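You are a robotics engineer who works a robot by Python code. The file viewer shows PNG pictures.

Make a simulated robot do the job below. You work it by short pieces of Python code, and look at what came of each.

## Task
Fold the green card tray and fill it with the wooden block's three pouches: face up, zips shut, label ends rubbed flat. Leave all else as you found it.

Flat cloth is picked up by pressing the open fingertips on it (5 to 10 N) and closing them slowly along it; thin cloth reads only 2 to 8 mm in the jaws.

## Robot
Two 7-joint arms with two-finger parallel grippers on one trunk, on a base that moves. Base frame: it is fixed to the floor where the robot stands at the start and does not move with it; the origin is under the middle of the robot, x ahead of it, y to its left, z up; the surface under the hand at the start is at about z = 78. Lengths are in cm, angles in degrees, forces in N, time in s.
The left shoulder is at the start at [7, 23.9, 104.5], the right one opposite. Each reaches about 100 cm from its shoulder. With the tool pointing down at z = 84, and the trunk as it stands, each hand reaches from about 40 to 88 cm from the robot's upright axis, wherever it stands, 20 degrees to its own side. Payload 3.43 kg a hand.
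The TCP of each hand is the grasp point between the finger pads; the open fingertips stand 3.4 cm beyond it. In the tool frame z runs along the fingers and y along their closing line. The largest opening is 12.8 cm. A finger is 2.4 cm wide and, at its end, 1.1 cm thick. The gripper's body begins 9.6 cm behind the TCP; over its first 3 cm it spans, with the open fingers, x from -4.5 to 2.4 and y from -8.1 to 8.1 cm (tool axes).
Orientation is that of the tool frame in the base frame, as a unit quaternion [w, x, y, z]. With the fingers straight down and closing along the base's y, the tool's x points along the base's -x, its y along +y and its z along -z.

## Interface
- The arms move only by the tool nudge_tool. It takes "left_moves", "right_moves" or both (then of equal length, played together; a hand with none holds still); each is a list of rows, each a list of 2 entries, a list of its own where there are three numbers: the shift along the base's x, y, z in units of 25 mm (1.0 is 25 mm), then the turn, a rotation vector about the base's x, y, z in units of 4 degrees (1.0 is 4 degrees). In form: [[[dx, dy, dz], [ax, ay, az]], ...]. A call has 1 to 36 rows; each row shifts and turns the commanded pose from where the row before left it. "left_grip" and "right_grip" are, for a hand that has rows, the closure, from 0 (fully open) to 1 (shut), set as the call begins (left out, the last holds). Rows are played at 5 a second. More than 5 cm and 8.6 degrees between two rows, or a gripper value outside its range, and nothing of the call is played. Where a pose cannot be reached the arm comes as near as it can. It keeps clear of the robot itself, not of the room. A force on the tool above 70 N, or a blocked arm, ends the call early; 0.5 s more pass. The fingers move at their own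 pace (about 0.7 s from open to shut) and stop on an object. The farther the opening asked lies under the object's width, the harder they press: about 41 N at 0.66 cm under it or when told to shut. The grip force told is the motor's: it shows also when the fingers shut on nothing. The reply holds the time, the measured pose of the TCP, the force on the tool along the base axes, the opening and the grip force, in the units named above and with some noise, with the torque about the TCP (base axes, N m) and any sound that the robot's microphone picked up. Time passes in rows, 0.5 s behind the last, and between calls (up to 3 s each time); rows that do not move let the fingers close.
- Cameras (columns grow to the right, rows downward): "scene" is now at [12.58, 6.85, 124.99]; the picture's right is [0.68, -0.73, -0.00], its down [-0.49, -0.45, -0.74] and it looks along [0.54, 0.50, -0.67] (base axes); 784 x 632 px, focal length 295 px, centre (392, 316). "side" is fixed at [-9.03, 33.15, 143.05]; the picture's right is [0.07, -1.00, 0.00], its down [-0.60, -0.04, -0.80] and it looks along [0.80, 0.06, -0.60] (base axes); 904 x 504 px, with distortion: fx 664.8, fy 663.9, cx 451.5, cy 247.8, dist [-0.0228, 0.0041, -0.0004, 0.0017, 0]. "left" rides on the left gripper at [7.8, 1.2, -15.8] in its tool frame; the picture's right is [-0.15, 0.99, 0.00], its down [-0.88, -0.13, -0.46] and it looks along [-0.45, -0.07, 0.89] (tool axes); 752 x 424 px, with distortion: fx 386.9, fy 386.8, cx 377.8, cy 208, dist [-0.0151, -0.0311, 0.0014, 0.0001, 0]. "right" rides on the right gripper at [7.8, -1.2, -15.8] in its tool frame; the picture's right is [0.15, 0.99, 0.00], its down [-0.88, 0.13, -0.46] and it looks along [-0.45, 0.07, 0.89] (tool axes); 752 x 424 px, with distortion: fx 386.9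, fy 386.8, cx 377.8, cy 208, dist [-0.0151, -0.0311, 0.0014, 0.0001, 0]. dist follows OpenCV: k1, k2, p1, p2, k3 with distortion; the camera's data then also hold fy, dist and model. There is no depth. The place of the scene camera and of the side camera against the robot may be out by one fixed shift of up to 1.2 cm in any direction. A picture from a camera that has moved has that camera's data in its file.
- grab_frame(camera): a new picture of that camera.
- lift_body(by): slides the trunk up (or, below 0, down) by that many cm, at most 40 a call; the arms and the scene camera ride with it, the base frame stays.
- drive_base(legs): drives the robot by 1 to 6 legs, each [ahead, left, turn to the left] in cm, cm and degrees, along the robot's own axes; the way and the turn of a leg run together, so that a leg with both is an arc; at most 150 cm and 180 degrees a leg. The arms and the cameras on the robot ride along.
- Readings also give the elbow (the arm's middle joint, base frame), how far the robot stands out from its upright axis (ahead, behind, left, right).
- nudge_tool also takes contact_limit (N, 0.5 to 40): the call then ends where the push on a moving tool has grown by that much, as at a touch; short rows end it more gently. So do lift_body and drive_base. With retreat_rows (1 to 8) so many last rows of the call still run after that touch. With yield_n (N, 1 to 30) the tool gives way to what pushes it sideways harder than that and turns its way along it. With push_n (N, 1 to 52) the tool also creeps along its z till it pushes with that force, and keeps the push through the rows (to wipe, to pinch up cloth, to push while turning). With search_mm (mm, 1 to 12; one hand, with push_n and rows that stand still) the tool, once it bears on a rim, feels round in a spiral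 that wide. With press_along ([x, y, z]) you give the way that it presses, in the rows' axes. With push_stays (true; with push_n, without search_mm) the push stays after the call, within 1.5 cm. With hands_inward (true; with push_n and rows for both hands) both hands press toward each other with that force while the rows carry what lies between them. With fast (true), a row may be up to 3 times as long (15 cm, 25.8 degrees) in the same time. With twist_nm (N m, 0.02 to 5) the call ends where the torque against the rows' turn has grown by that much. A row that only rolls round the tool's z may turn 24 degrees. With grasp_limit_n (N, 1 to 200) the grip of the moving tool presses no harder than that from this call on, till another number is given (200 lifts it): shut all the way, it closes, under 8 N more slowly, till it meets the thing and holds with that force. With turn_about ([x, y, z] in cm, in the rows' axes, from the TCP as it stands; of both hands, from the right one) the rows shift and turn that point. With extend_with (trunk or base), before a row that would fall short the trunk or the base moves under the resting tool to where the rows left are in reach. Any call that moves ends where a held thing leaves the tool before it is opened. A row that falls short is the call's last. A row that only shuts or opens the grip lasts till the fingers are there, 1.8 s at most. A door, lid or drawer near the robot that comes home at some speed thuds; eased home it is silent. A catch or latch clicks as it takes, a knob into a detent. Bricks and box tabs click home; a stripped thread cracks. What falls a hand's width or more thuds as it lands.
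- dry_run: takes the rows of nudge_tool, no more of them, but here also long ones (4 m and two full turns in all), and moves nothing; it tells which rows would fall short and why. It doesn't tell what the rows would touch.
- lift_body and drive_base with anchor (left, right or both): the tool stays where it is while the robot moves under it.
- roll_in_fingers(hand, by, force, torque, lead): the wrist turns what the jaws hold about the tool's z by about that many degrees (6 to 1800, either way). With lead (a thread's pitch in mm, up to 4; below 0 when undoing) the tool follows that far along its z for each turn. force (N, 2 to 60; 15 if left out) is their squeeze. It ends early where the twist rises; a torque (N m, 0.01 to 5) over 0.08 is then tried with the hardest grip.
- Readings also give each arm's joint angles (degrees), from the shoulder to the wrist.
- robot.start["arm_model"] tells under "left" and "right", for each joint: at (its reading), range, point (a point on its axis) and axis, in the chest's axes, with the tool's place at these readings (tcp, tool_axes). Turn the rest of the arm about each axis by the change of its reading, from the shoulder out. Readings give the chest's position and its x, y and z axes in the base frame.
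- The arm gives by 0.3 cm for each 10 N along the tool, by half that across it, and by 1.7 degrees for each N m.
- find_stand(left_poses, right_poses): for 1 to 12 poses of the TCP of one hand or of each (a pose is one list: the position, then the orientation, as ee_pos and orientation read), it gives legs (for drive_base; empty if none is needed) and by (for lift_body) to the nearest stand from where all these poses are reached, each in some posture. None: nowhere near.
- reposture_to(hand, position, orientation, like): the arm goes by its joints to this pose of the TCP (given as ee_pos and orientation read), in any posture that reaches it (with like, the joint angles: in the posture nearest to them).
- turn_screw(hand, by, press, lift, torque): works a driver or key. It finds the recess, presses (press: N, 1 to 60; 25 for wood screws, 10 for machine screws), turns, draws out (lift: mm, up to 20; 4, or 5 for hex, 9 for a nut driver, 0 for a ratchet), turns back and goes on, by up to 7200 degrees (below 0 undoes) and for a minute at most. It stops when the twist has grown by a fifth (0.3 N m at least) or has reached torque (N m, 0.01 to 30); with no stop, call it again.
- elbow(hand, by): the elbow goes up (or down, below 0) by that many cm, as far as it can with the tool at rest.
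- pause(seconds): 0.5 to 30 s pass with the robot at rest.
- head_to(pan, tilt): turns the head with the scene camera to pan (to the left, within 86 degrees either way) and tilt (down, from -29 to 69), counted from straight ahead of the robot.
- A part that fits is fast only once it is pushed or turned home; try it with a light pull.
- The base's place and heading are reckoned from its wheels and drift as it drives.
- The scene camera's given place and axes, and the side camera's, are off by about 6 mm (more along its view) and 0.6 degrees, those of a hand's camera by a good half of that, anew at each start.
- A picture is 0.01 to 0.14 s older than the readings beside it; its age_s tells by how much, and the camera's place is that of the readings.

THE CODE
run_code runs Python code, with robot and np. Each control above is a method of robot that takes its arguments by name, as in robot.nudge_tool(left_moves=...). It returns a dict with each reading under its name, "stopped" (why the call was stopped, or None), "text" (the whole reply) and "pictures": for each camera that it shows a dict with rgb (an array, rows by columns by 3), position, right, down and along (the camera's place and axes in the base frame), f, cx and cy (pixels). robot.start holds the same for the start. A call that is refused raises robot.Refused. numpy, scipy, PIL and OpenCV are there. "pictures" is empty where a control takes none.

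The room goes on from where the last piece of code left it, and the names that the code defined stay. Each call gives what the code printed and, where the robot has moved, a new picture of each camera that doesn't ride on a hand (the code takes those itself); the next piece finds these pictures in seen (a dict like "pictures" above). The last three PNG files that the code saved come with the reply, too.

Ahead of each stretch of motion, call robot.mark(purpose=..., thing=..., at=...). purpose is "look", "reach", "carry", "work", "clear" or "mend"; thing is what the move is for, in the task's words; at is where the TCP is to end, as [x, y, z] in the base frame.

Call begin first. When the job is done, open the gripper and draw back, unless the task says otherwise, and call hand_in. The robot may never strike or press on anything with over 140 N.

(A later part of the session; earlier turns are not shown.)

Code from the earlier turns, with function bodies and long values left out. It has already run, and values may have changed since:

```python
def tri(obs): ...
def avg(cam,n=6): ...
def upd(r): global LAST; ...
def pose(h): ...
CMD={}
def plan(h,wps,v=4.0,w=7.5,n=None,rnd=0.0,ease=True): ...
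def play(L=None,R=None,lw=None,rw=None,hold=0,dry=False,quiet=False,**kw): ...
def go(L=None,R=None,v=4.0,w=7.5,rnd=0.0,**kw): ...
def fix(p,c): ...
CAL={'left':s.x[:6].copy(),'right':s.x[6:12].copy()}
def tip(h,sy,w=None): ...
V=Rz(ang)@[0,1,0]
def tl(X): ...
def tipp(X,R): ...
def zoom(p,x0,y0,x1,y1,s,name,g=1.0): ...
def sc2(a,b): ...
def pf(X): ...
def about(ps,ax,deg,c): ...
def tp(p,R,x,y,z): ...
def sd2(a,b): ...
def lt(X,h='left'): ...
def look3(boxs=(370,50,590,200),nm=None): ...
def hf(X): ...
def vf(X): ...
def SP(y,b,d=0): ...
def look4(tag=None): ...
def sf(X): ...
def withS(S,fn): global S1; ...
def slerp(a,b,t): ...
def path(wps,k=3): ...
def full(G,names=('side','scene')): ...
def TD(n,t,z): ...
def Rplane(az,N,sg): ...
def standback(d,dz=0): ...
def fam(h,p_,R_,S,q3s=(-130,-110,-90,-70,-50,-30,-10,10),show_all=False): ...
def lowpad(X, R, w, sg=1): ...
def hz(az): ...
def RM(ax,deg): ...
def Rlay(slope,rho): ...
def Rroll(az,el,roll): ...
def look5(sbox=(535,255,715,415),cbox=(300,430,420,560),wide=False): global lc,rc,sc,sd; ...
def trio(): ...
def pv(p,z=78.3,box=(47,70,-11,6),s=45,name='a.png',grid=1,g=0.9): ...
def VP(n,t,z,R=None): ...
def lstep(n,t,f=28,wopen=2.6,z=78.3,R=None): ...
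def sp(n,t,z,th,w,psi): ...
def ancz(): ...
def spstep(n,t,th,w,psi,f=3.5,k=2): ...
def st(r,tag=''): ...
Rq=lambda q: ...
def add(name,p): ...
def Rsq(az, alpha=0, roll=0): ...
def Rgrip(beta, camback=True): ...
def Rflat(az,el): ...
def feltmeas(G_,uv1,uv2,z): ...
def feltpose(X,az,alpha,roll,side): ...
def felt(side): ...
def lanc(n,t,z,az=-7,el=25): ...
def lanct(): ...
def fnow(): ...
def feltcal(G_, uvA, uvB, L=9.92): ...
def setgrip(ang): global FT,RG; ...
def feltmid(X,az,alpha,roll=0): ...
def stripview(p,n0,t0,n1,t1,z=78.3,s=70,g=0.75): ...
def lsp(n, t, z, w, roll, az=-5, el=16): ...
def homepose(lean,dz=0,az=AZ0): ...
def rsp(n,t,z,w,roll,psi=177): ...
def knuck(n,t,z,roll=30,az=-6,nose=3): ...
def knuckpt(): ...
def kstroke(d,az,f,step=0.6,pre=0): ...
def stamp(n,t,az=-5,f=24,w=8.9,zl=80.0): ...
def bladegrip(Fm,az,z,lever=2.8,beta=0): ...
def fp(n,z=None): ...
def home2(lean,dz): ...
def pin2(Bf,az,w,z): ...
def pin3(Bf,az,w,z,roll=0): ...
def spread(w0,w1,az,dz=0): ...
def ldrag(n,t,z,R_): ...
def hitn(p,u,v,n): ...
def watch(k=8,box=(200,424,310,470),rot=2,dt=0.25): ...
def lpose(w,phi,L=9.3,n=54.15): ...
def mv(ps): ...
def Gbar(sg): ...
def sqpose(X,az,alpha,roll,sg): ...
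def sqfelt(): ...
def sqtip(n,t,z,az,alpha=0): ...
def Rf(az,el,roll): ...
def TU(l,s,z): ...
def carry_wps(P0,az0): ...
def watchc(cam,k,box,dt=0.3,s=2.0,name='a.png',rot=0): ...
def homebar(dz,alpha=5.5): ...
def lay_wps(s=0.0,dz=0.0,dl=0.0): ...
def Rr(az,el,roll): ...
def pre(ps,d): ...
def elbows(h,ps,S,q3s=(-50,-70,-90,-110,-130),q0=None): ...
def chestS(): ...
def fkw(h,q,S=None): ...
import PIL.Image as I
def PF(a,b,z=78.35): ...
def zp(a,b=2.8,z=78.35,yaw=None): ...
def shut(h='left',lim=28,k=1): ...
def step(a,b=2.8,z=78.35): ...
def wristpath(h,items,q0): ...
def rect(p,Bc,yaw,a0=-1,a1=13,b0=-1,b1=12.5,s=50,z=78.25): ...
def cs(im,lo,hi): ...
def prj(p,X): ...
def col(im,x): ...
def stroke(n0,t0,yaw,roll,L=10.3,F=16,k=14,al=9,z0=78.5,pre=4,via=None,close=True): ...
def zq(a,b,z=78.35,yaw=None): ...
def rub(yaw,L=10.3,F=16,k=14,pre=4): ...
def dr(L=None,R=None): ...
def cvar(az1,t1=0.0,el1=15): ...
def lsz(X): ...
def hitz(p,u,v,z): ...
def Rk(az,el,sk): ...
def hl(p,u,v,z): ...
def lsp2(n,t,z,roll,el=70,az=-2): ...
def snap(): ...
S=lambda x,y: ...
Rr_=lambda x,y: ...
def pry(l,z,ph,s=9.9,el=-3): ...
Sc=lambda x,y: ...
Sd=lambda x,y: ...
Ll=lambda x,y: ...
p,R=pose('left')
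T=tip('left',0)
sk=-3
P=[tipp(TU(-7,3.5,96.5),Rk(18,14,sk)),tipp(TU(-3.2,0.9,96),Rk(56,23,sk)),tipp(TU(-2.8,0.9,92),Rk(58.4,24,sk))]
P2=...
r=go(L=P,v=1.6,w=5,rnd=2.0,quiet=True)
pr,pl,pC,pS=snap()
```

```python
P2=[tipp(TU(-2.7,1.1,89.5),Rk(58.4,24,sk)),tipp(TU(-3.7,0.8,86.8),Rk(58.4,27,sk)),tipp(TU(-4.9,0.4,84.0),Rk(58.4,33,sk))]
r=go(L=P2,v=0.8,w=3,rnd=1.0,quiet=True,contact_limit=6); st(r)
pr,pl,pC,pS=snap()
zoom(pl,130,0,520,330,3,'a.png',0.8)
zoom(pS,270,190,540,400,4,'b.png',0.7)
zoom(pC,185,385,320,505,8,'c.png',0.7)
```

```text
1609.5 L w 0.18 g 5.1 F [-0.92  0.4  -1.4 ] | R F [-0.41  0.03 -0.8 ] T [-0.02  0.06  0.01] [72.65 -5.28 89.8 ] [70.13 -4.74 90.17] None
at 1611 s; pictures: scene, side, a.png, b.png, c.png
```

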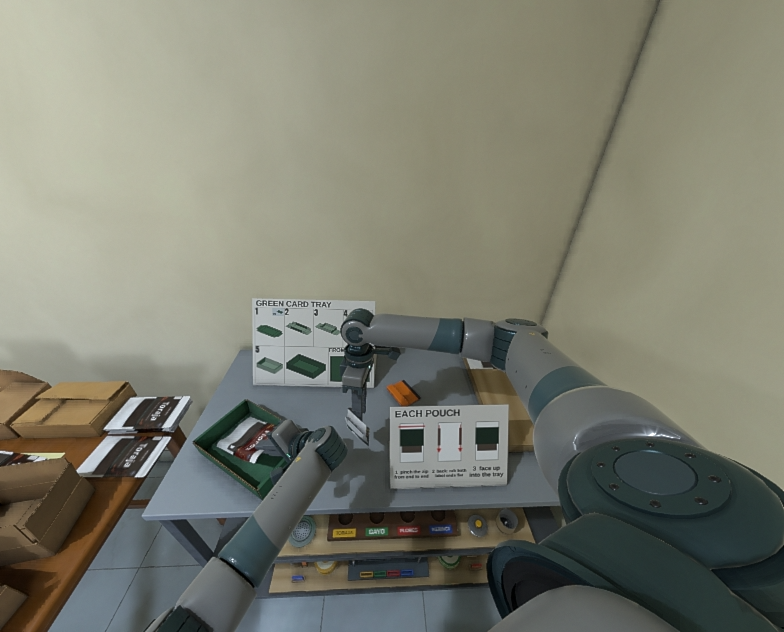

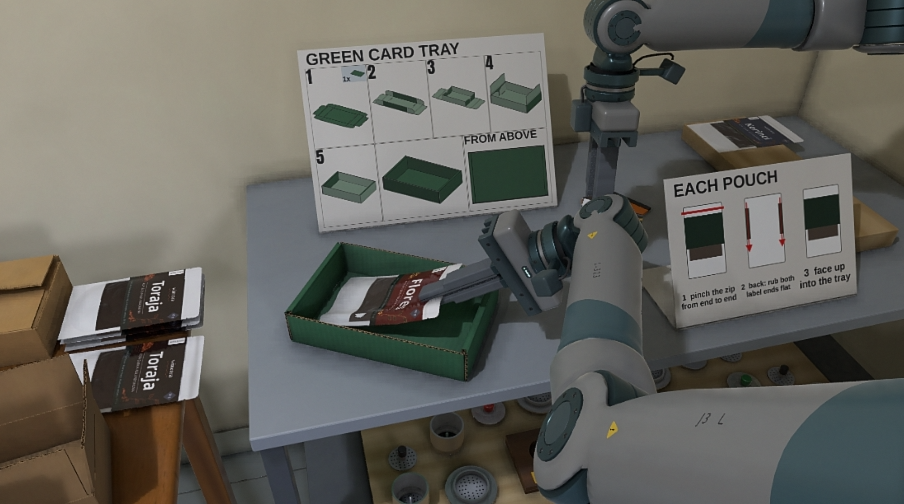

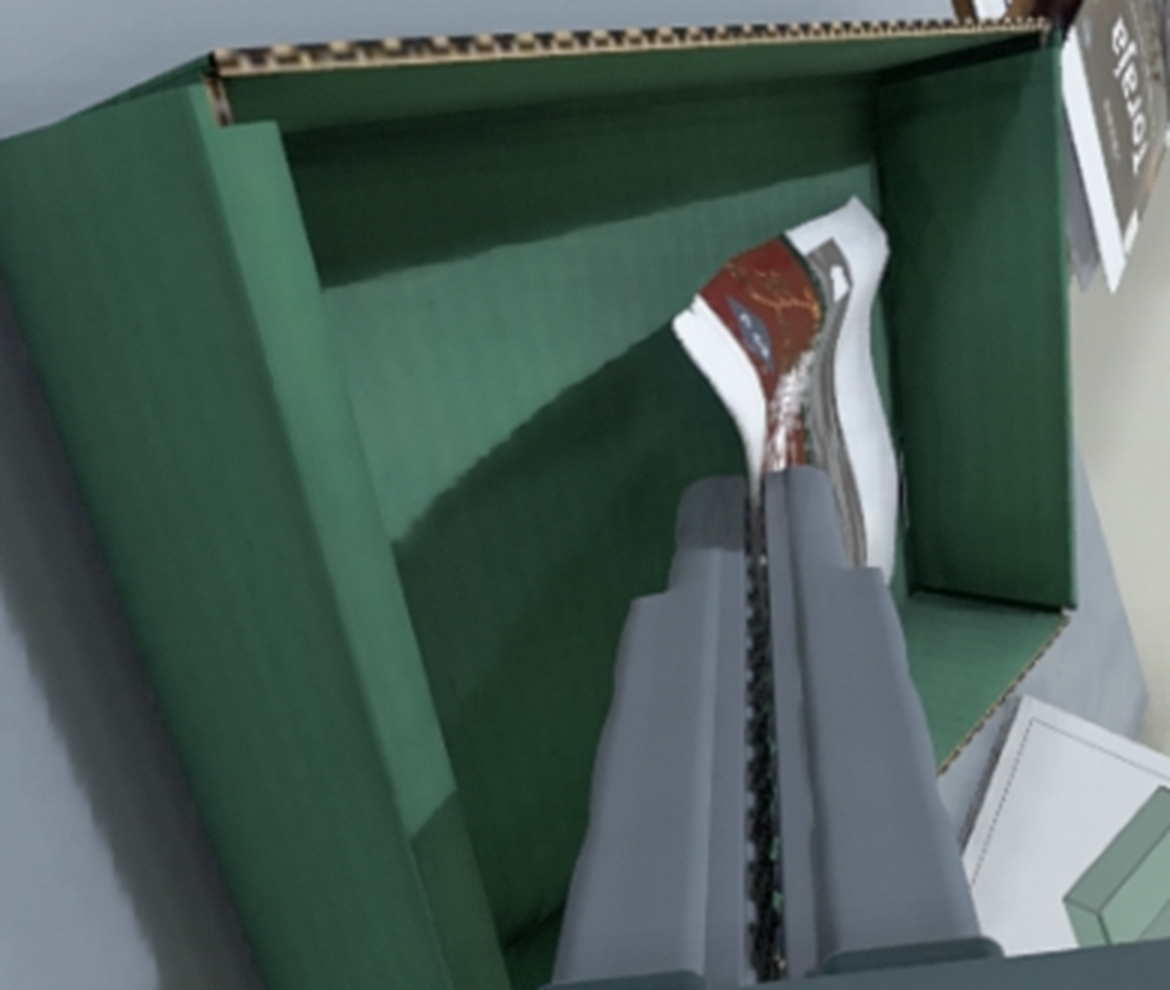

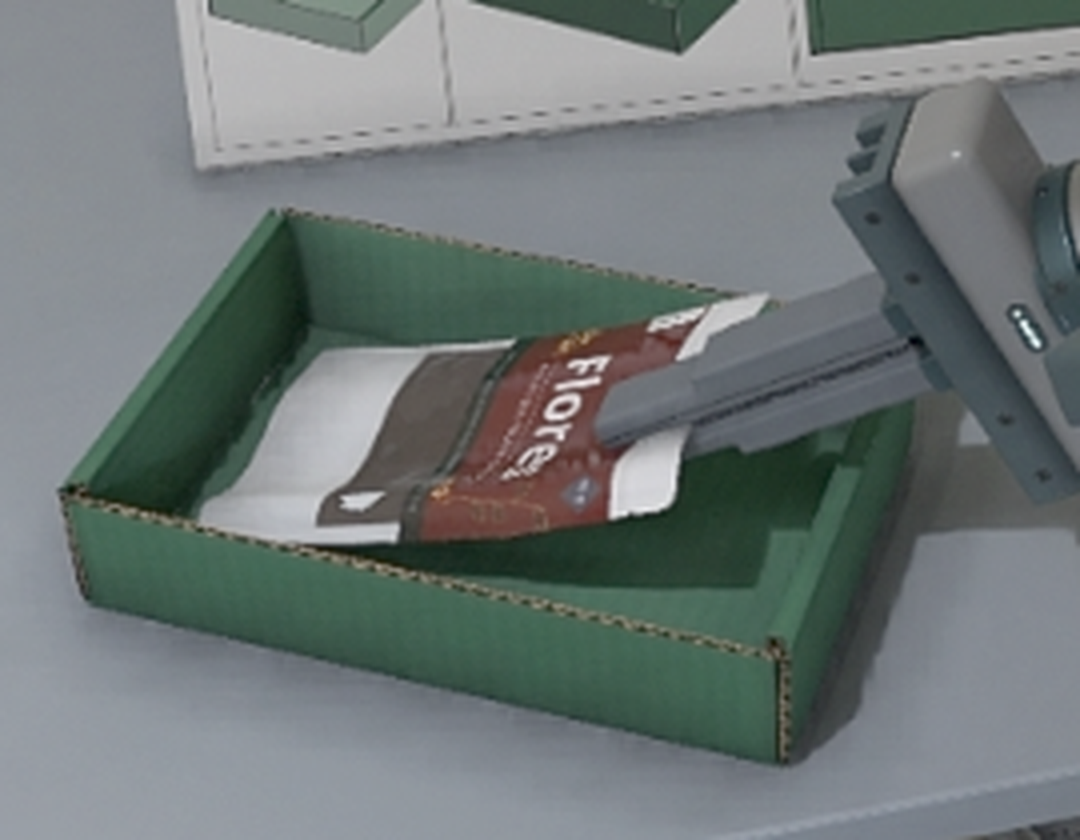

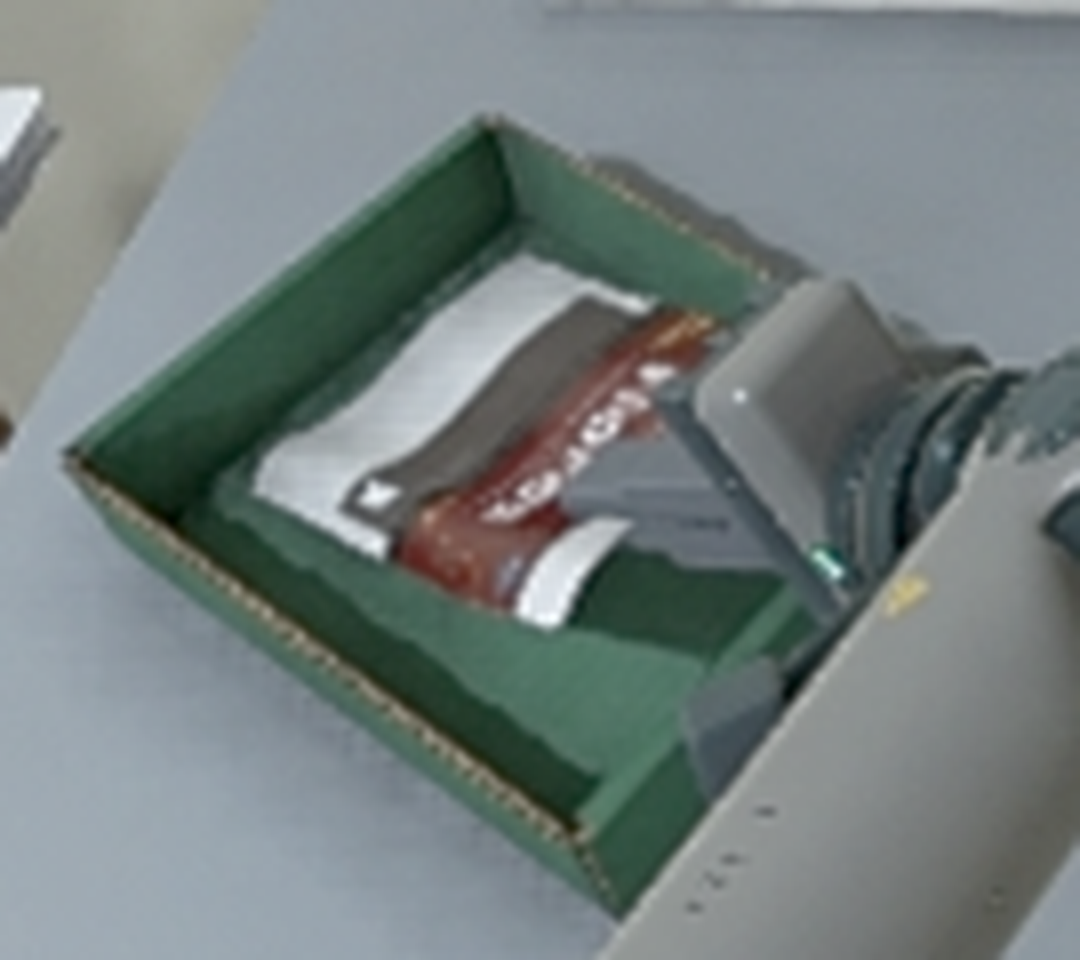

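```python
Pa=[tipp(TU(-4.8,0.3,82.4),Rk(58.4,46,sk))]
Rw=Pa[0][1]
Pb=[(Pa[0][0]-Rw[:,2]*6.5+np.array([0,0,0.3]),Rw),tipp(TU(-11,0.5,93),Rk(52,42,sk))]
print(dr(L=Pa+Pb))
r=go(L=Pa,v=0.8,w=3.5,quiet=True,contact_limit=6); st(r)
robot.mark(purpose='clear',thing='Flores pouch',at=list(Pb[-1][0]))
P=[CMD['left']]*2+plan('left',Pb,v=1.3,rnd=1.0)
r=play(L=P,lw=2.4,quiet=True); st(r)
pr,pl,pC,pS=snap()
I.fromarray(pl['rgb']).save('a.png')
zoom(pS,270,190,540,400,4,'b.png',0.7)
zoom(pC,185,385,320,505,8,'c.png',0.7)
```

```text
every row is in reach
 1615.9 L w 0.18 g 5.4 F [-1.04  0.02  0.6 ] | R F [ 0.86 -0.28 -0.1 ] T [ 0.01 -0.01  0.01] [72.65 -5.28 89.8 ] [70.13 -4.74 90.17] None
 1619.6 L w 2.4 g 0.2 F [ 0.76  0.07 -0.2 ] | R F [-0.6  -0.23  0.4 ] T [-0.01  0.03 -0.03] [72.66 -5.29 89.79] [70.14 -4.75 90.16] None
at 1620 s; pictures: scene, side, a.png, b.png, c.png
```

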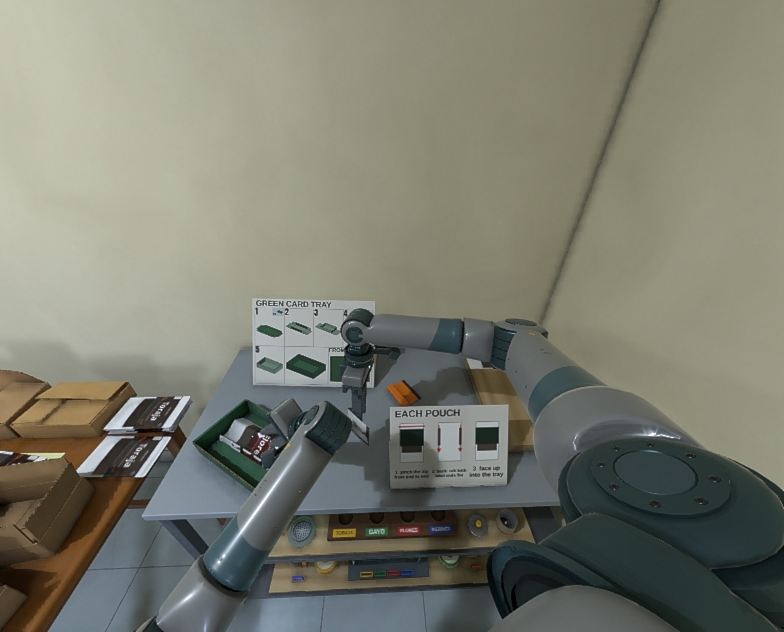

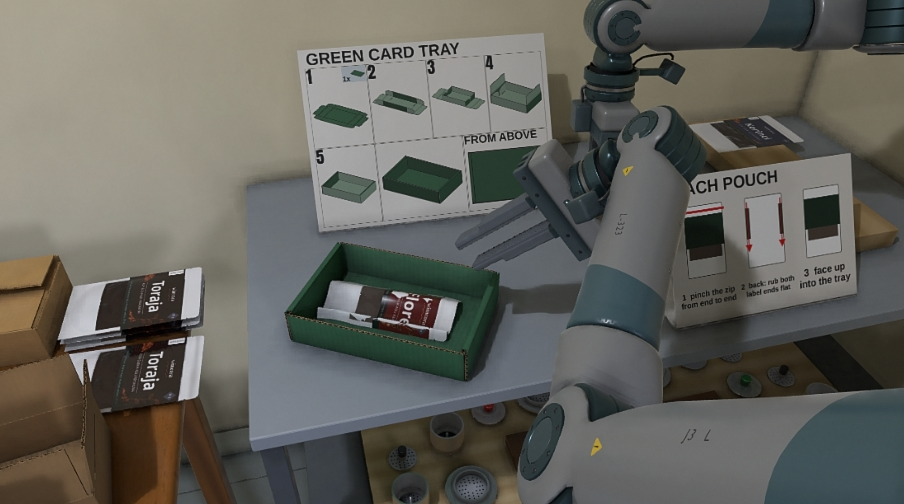

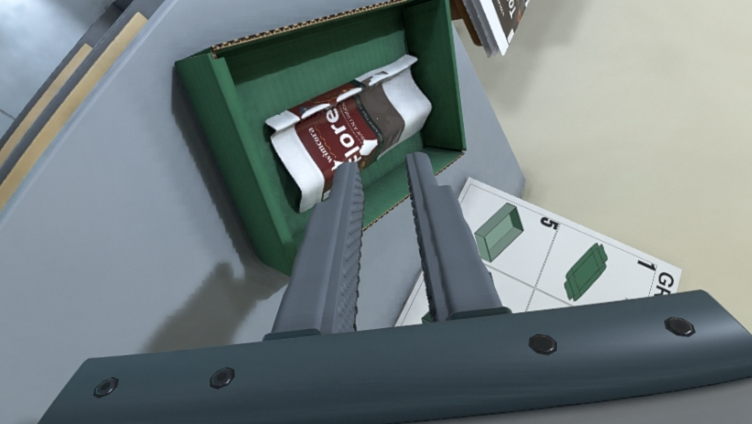

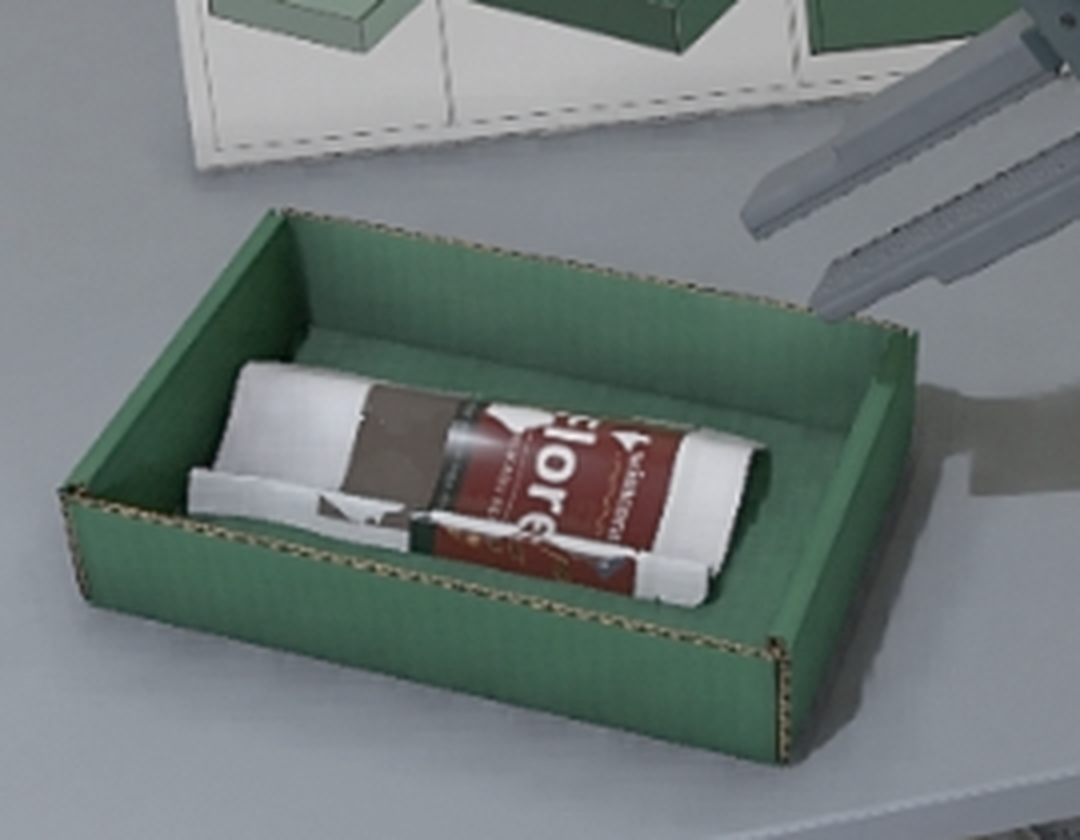

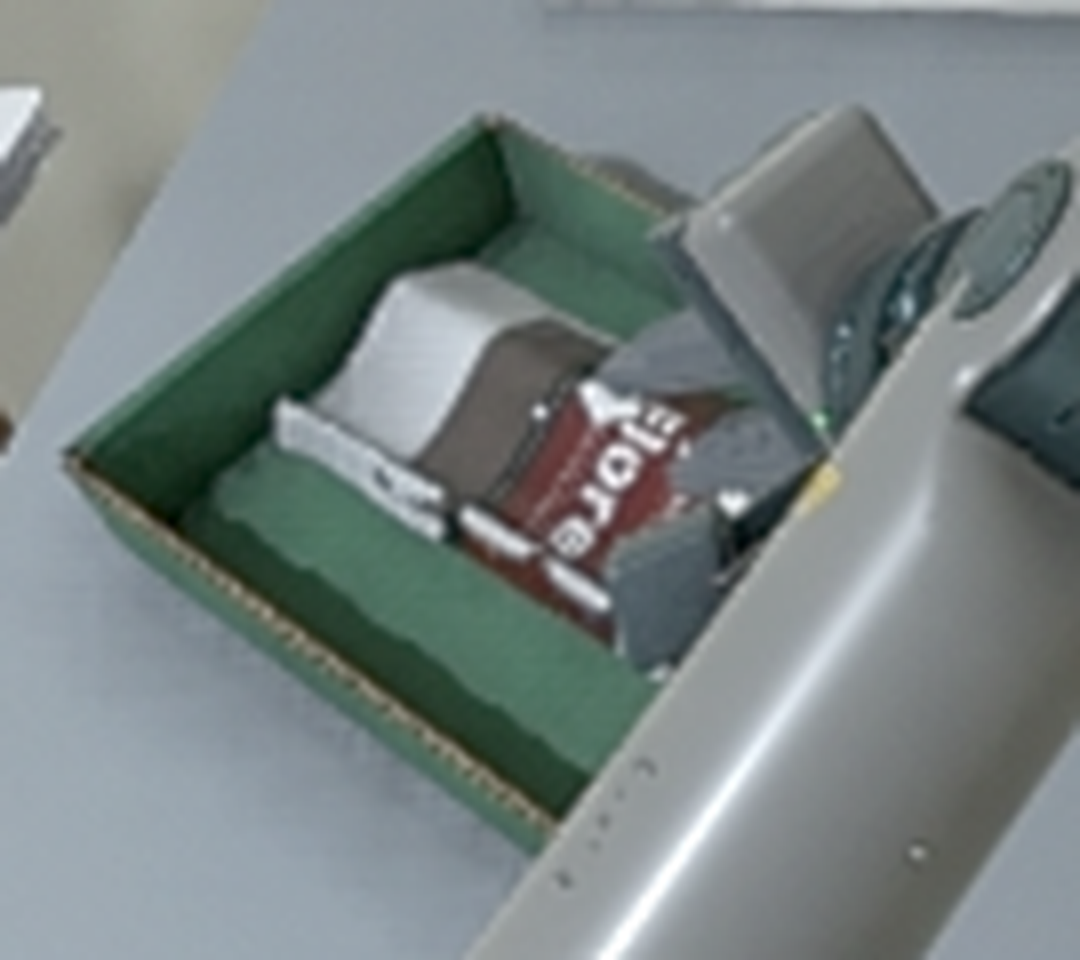

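```python
pl=fix(robot.grab_frame(camera='left')['pictures']['left'],CAL['left'])
zoom(pl,230,20,480,250,4,'a.png',0.8)
r=upd(robot.pause(seconds=3))
pl=fix(robot.grab_frame(camera='left')['pictures']['left'],CAL['left'])
zoom(pl,230,20,480,250,4,'b.png',0.8)
pS=avg('side',3); zoom(pS,290,255,490,365,5.5,'c.png',0.7)
```

```text
at 1623 s; pictures: scene, side, a.png, b.png, c.png
```

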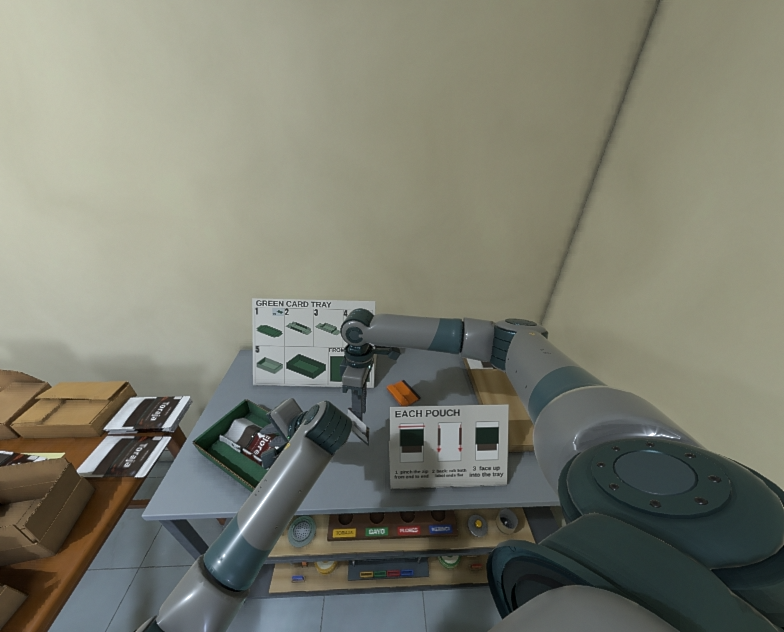

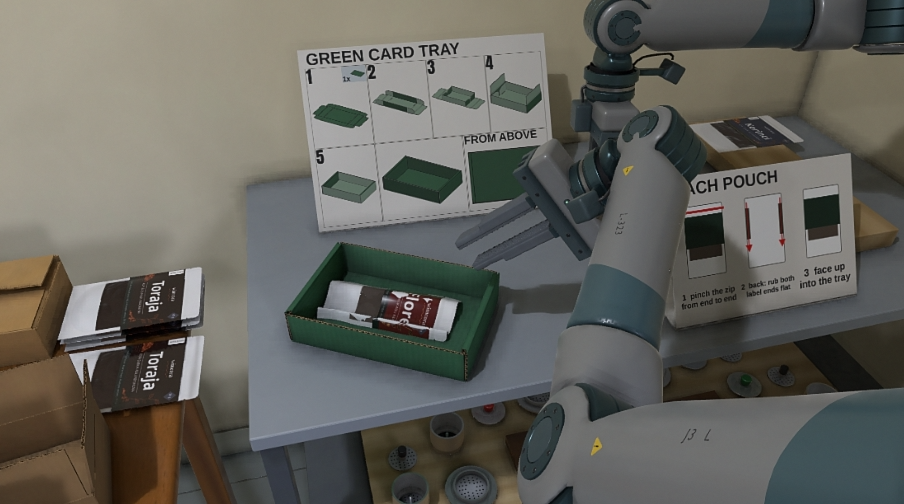

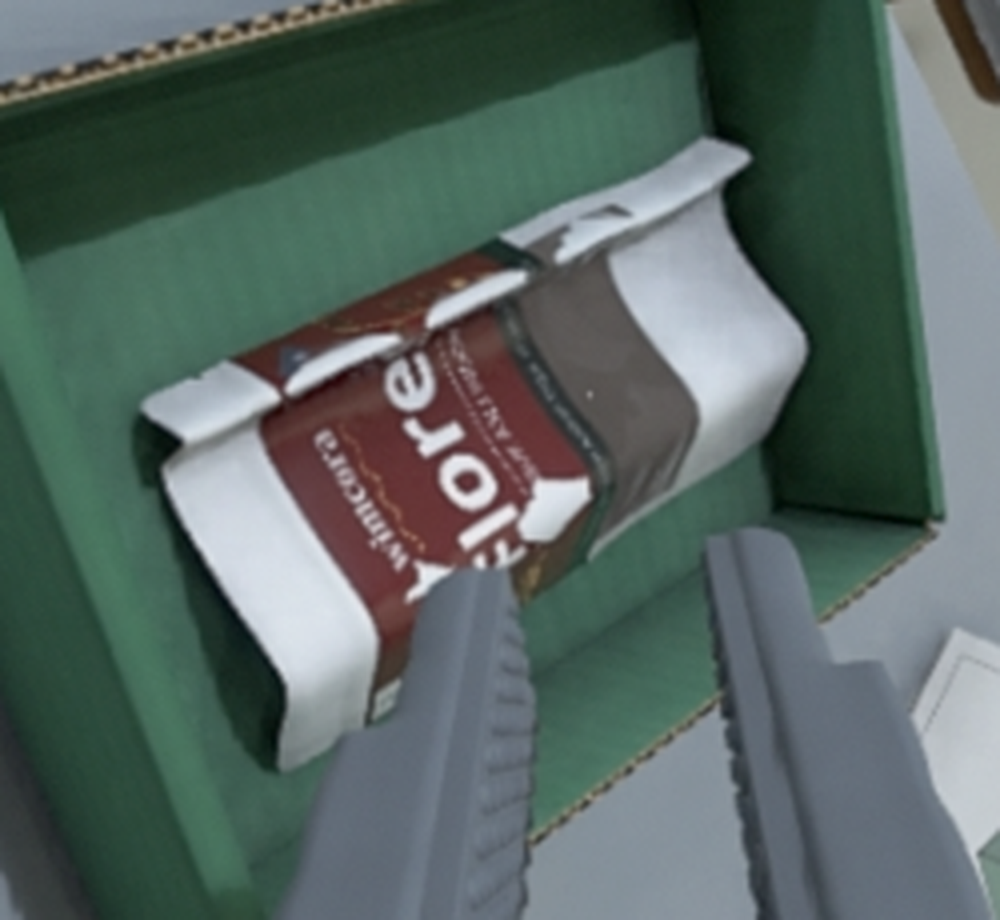

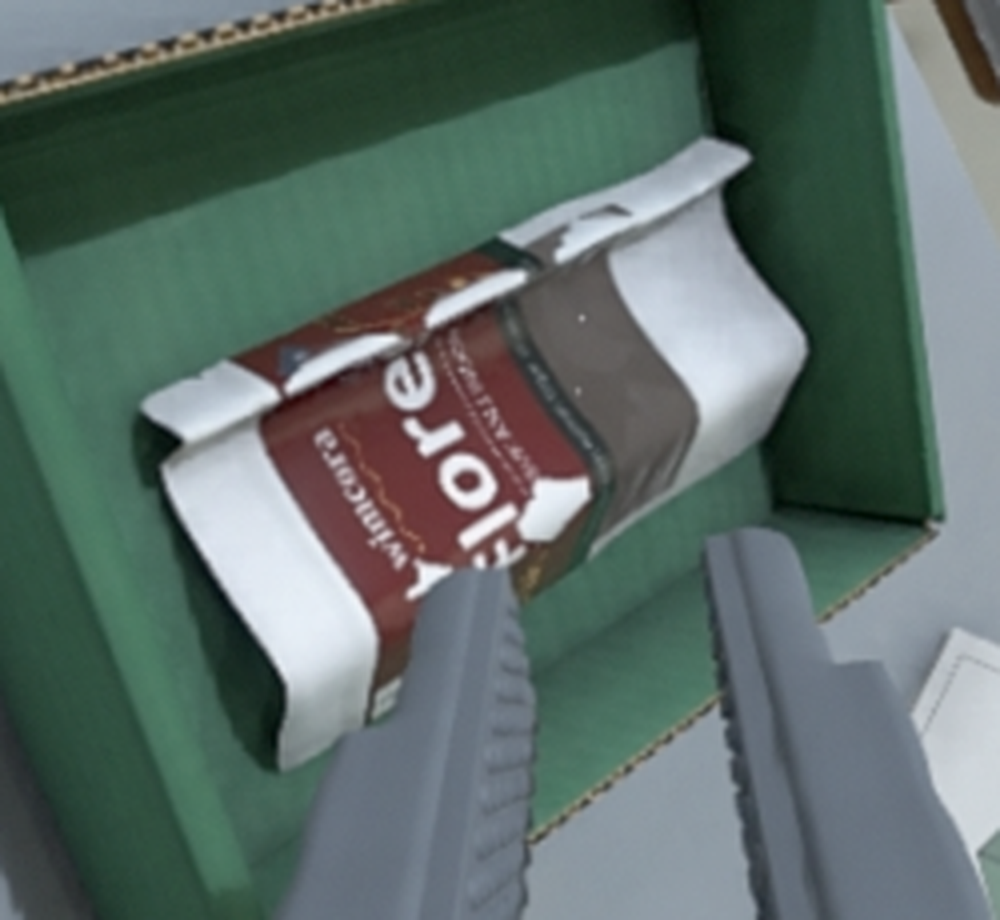

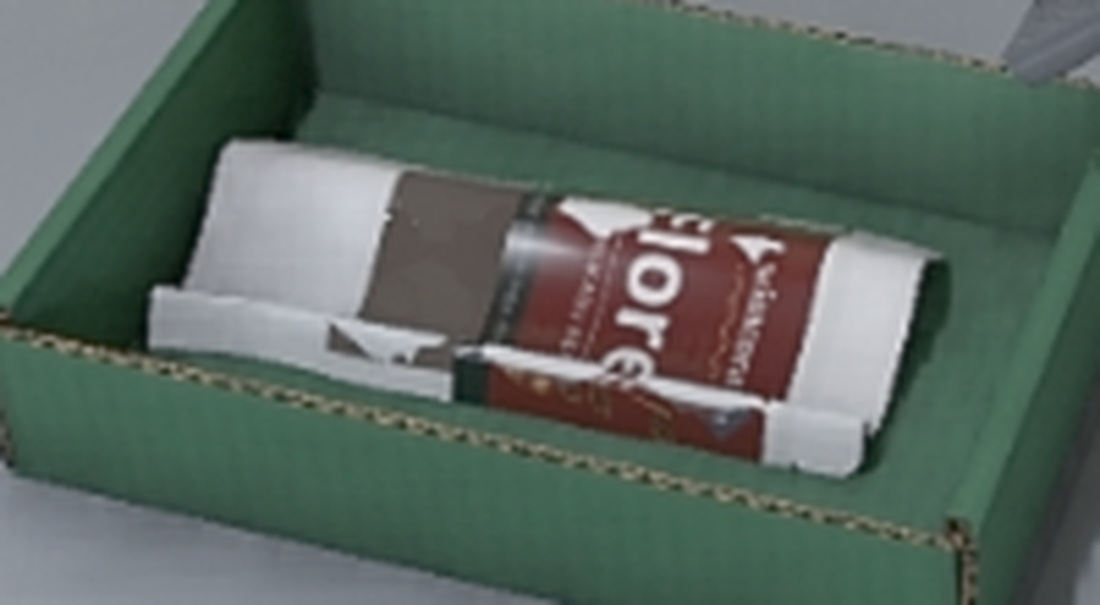

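```python
Ll=lambda x,y:(230+x/4,20+y/4); Sd=lambda x,y:(290+x/5.5,255+y/5.5); Sc=lambda x,y:(185+x/8,385+y/8)
for nm,o in [('zip left edge',[(pl,*Ll(140,408)),(pS,*Sd(858,475))]),('zip left ridge',[(pl,*Ll(186,443)),(pS,*Sd(866,422))]),('zip valley',[(pl,*Ll(162,468)),(pS,*Sd(868,440))]),('zip arch',[(pl,*Ll(285,690)),(pS,*Sd(925,255))]),
 ('foot left edge',[(pl,*Ll(703,138)),(pS,*Sd(150,347))]),('foot left ridge',[(pl,*Ll(750,157)),(pS,*Sd(152,288))]),('foot arch',[(pl,*Ll(807,345)),(pS,*Sd(228,145))]),
 ('foot left ridge',[(pl,*Ll(750,157)),(pC,*Sc(278,398))]),('foot right edge',[(pl,*Ll(768,432)),(pC,*Sc(478,262))]),('foot arch',[(pl,*Ll(807,345)),(pC,*Sc(400,275))])]:
    X,e=tri(o); print(nm,np.round(lsz(X),1),e)
print('zip right edge',np.round(hl(pl,*Ll(278,770),78.4),1),'foot right edge',np.round(hl(pl,*Ll(768,432),78.4),1),'left',np.round(hl(pl,*Ll(140,408),78.4),1),np.round(hl(pl,*Ll(703,138),78.4),1))
```

```text
zip left edge [-7.6  2.  77.7] [0.13, 0.13]
zip left ridge [-7.6  1.3 78.9] [0.14, 0.14]
zip valley [-7.5  0.7 77.6] [0.08, 0.08]
zip arch [-7.5 -4.3 79.5] [0.03, 0.03]
foot left edge [11.6  2.9 77.6] [0.33, 0.33]
foot left ridge [11.6  2.2 79.1] [0.3, 0.3]
foot arch [12.  -3.1 79.7] [0.36, 0.36]
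foot left ridge [13.2  1.9 78.2] [0.09, 0.09]
foot right edge [11.3 -5.6 78.7] [0.04, 0.04]
foot arch [12.7 -3.4 79.5] [0.06, 0.06]
zip right edge [-7.7 -6.4 78.4] foot right edge [11.7 -5.8 78.4] left [-7.9  2.2 78.4] [11.1  2.8 78.4]
at 1623 s; pictures: none, as the robot has not moved
```

```python
def tsp(l,s,z,roll=1,el=80): return tipp(TU(l,s,z),RM(hz(58.4),roll)@Rf(58.4,el,270))
P=[tipp(TU(-6,0.3,93),Rf(15,64,180)),tsp(1,-0.1,89),tsp(2,-0.1,82.3)]
print(dr(L=P))
robot.mark(purpose='mend',thing='Flores pouch',at=list(tsp(2,-0.1,78.8)[0]))
r=go(L=P,v=2.2,w=7,rnd=2.0,lw=4.6,quiet=True); st(r)
print(np.round(lsz(tip('left',1)),2),np.round(lsz(tip('left',-1)),2),r['left_joint angles'])
pr,pl,pC,pS=snap()
I.fromarray(pl['rgb']).save('a.png')
zoom(pS,270,190,540,400,4,'b.png',0.7)
```

```text
every row is in reach
 1626.7 L w 4.61 g 0.1 F [ 0.63  0.01 -0.6 ] | R F [0.12 0.7  0.4 ] T [-0.   -0.01  0.02] [72.63 -5.27 89.81] [70.12 -4.73 90.18] None
[ 2.26 -2.72 82.28] [ 2.24  1.89 82.35] [62.9, -14.7, -61.8, 25.3, 38.0, -75.7, -116.9]
at 1627 s; pictures: scene, side, a.png, b.png
```

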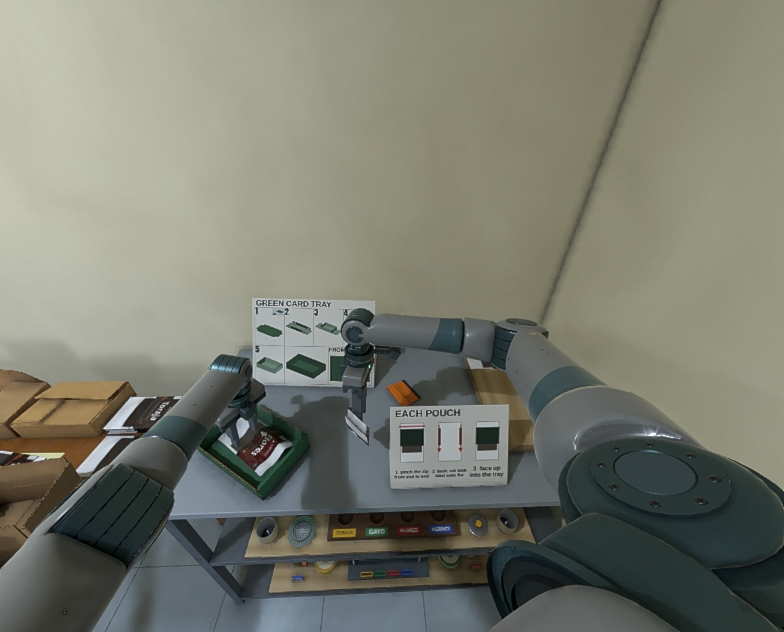

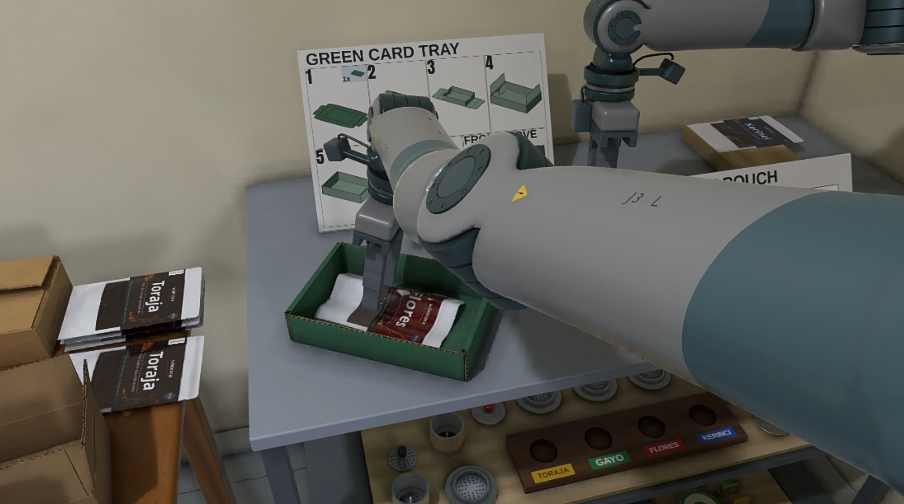

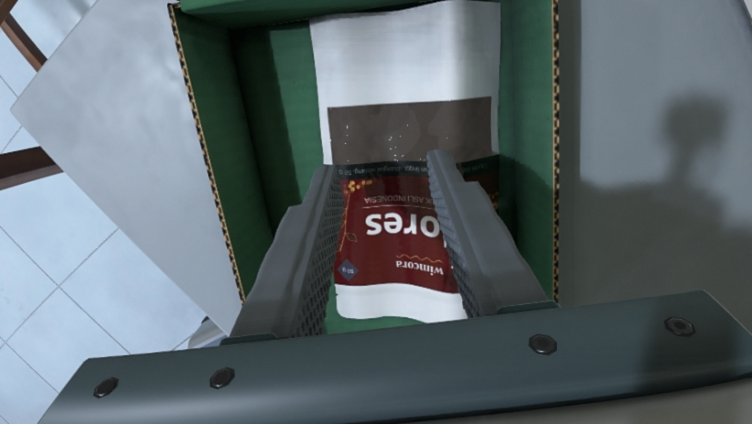

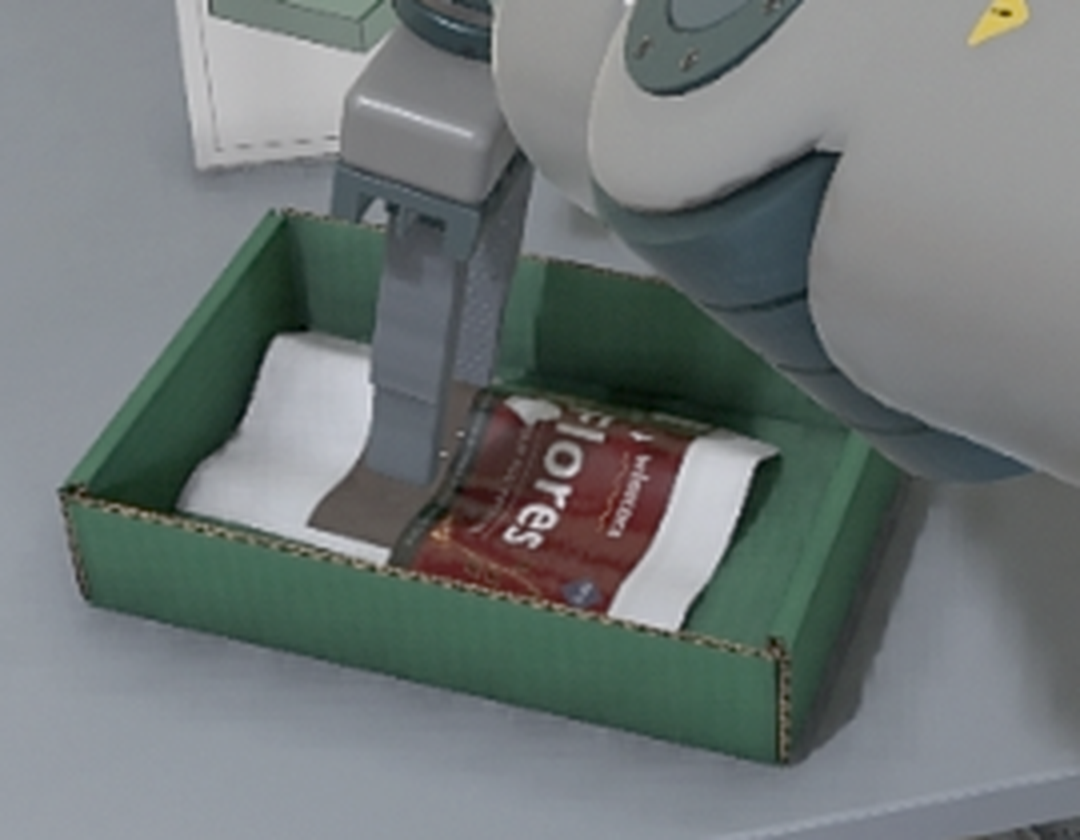

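```python
P=[tsp(2,0.0,80.2),tsp(2,0.4,78.0)]
r=go(L=P,v=0.35,quiet=True,contact_limit=3.0,lw=5.0); st(r)
r=upd(robot.pause(seconds=0.6)); st(r); print(np.round(lsz(tip('left',1)),2),np.round(lsz(tip('left',-1)),2),'T along l',np.dot(r['left_torque'],V).round(2))
pl=fix(robot.grab_frame(camera='left')['pictures']['left'],CAL['left'])
I.fromarray(pl['rgb']).save('a.png')
pS=avg('side',1); zoom(pS,290,255,490,365,5.5,'b.png',0.7)
```

```text
1632.1 L w 4.98 g 0.0 F [-0.37 -0.83 -0.5 ] | R F [-0.67  0.85 -0.3 ] T [-0.03  0.02 -0.01] [72.65 -5.28 89.8 ] [70.13 -4.74 90.17] None
 1632.9 L w 4.98 g 0.1 F [ 0.23 -0.6   0.6 ] | R F [-1.08  0.87 -0.9 ] T [0.01 0.04 0.01] [72.66 -5.29 89.8 ] [70.14 -4.75 90.17] None
[ 2.17 -2.5  79.05] [ 2.19  2.48 79.12] T along l -0.01
at 1634 s; pictures: scene, side, a.png, b.png
```

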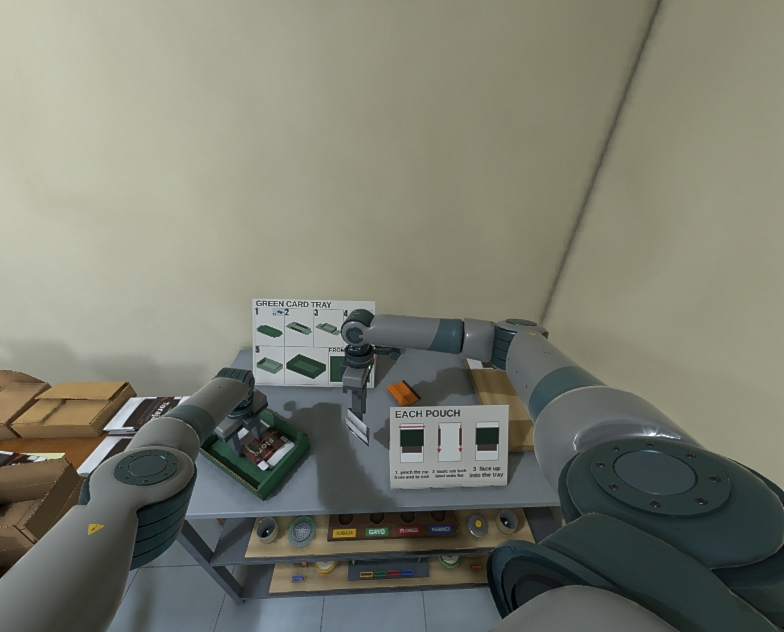

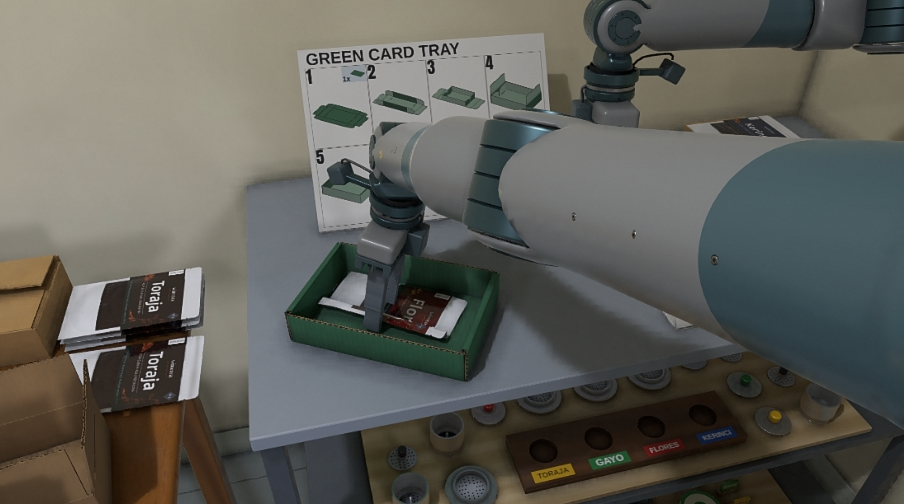

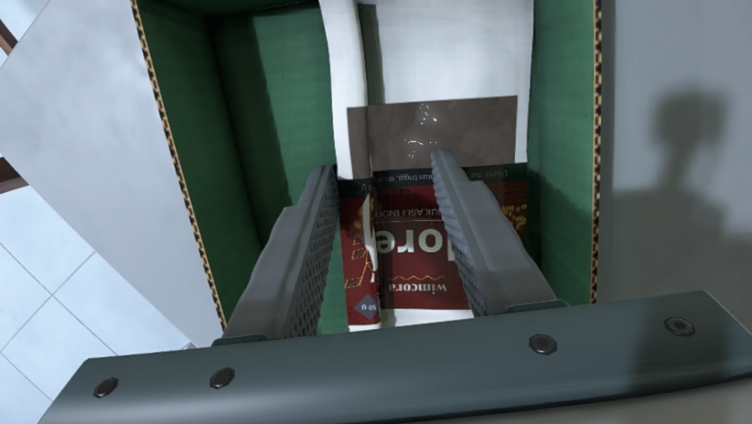

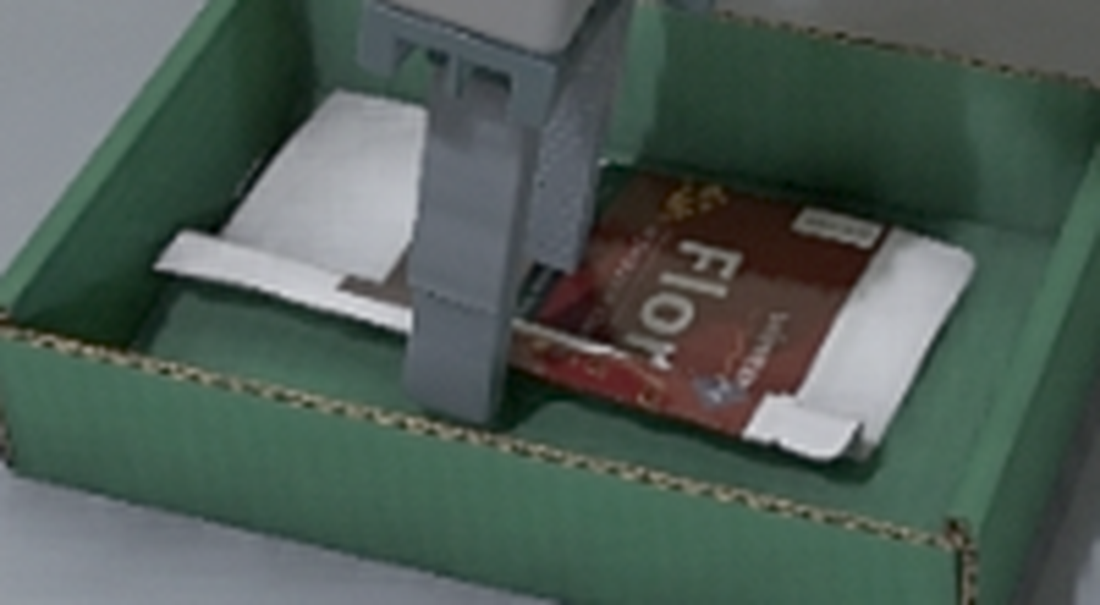

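```python
print(r['text'][:1500])
ims=[];ts=[]
for i in range(8):
    r=upd(robot.pause(seconds=1.0)); ts.append(r['clock'])
    ims.append(robot.grab_frame(camera='left')['pictures']['left']['rgb'][0:340,240:560])
print(ts)
I.fromarray(np.vstack([np.hstack(ims[:4]),np.hstack(ims[4:])])).save('a.png')
```

```text
clock: 1632.9
left_ee_pos: [60.05, 46.94, 82.43]
left_orientation: [-0.06, 0.785, 0.612, 0.067]
left_contact_force: [0.4, -0.5, 0.6]
left_mean force: [0.2, -0.09, -0.06]
left_torque: [-0.03, 0.0, 0.0]
left_gripper_width: 4.98
left_grip_force: 0.1
left_joint angles: [68.9, -19.6, -122.6, 11.6, 100.6, -60.5, -119.6]
left_elbow: [30.5, 28.91, 119.02]
right_ee_pos: [70.0, 17.09, 93.35]
right_orientation: [0.052, 0.739, -0.669, -0.049]
right_contact_force: [-1.3, 0.5, -0.9]
right_mean force: [0.0, -0.22, -0.61]
right_torque: [0.0, 0.04, 0.01]
right_gripper_width: 2.6
right_grip_force: 0.1
right_joint angles: [56.6, 49.4, -67.3, 96.4, 76.7, -88.4, -0.3]
right_elbow: [73.32, -16.66, 119.31]
trunk travel left (down, up): [-82.6, 11.4]
robot x, y, heading: [9.93, -9.59, 52.6]
stands out: [82.1, 29.9, 31.3, 63.1]
chest position: [10.47, -9.33, 134.53]
chest axes: [[0.6075, 0.7943, -0.0045], [-0.7943, 0.6076, 0.0021], [0.0044, 0.0023, 1.0]]
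head pan, tilt: [-38.0, 33.0]
stops so far: 1, the hardest at 103 N
[1634.6, 1635.7, 1637.2, 1638.2, 1639.2, 1640.2, 1641.3, 1642.8]
at 1643 s; pictures: scene, side, a.png
```

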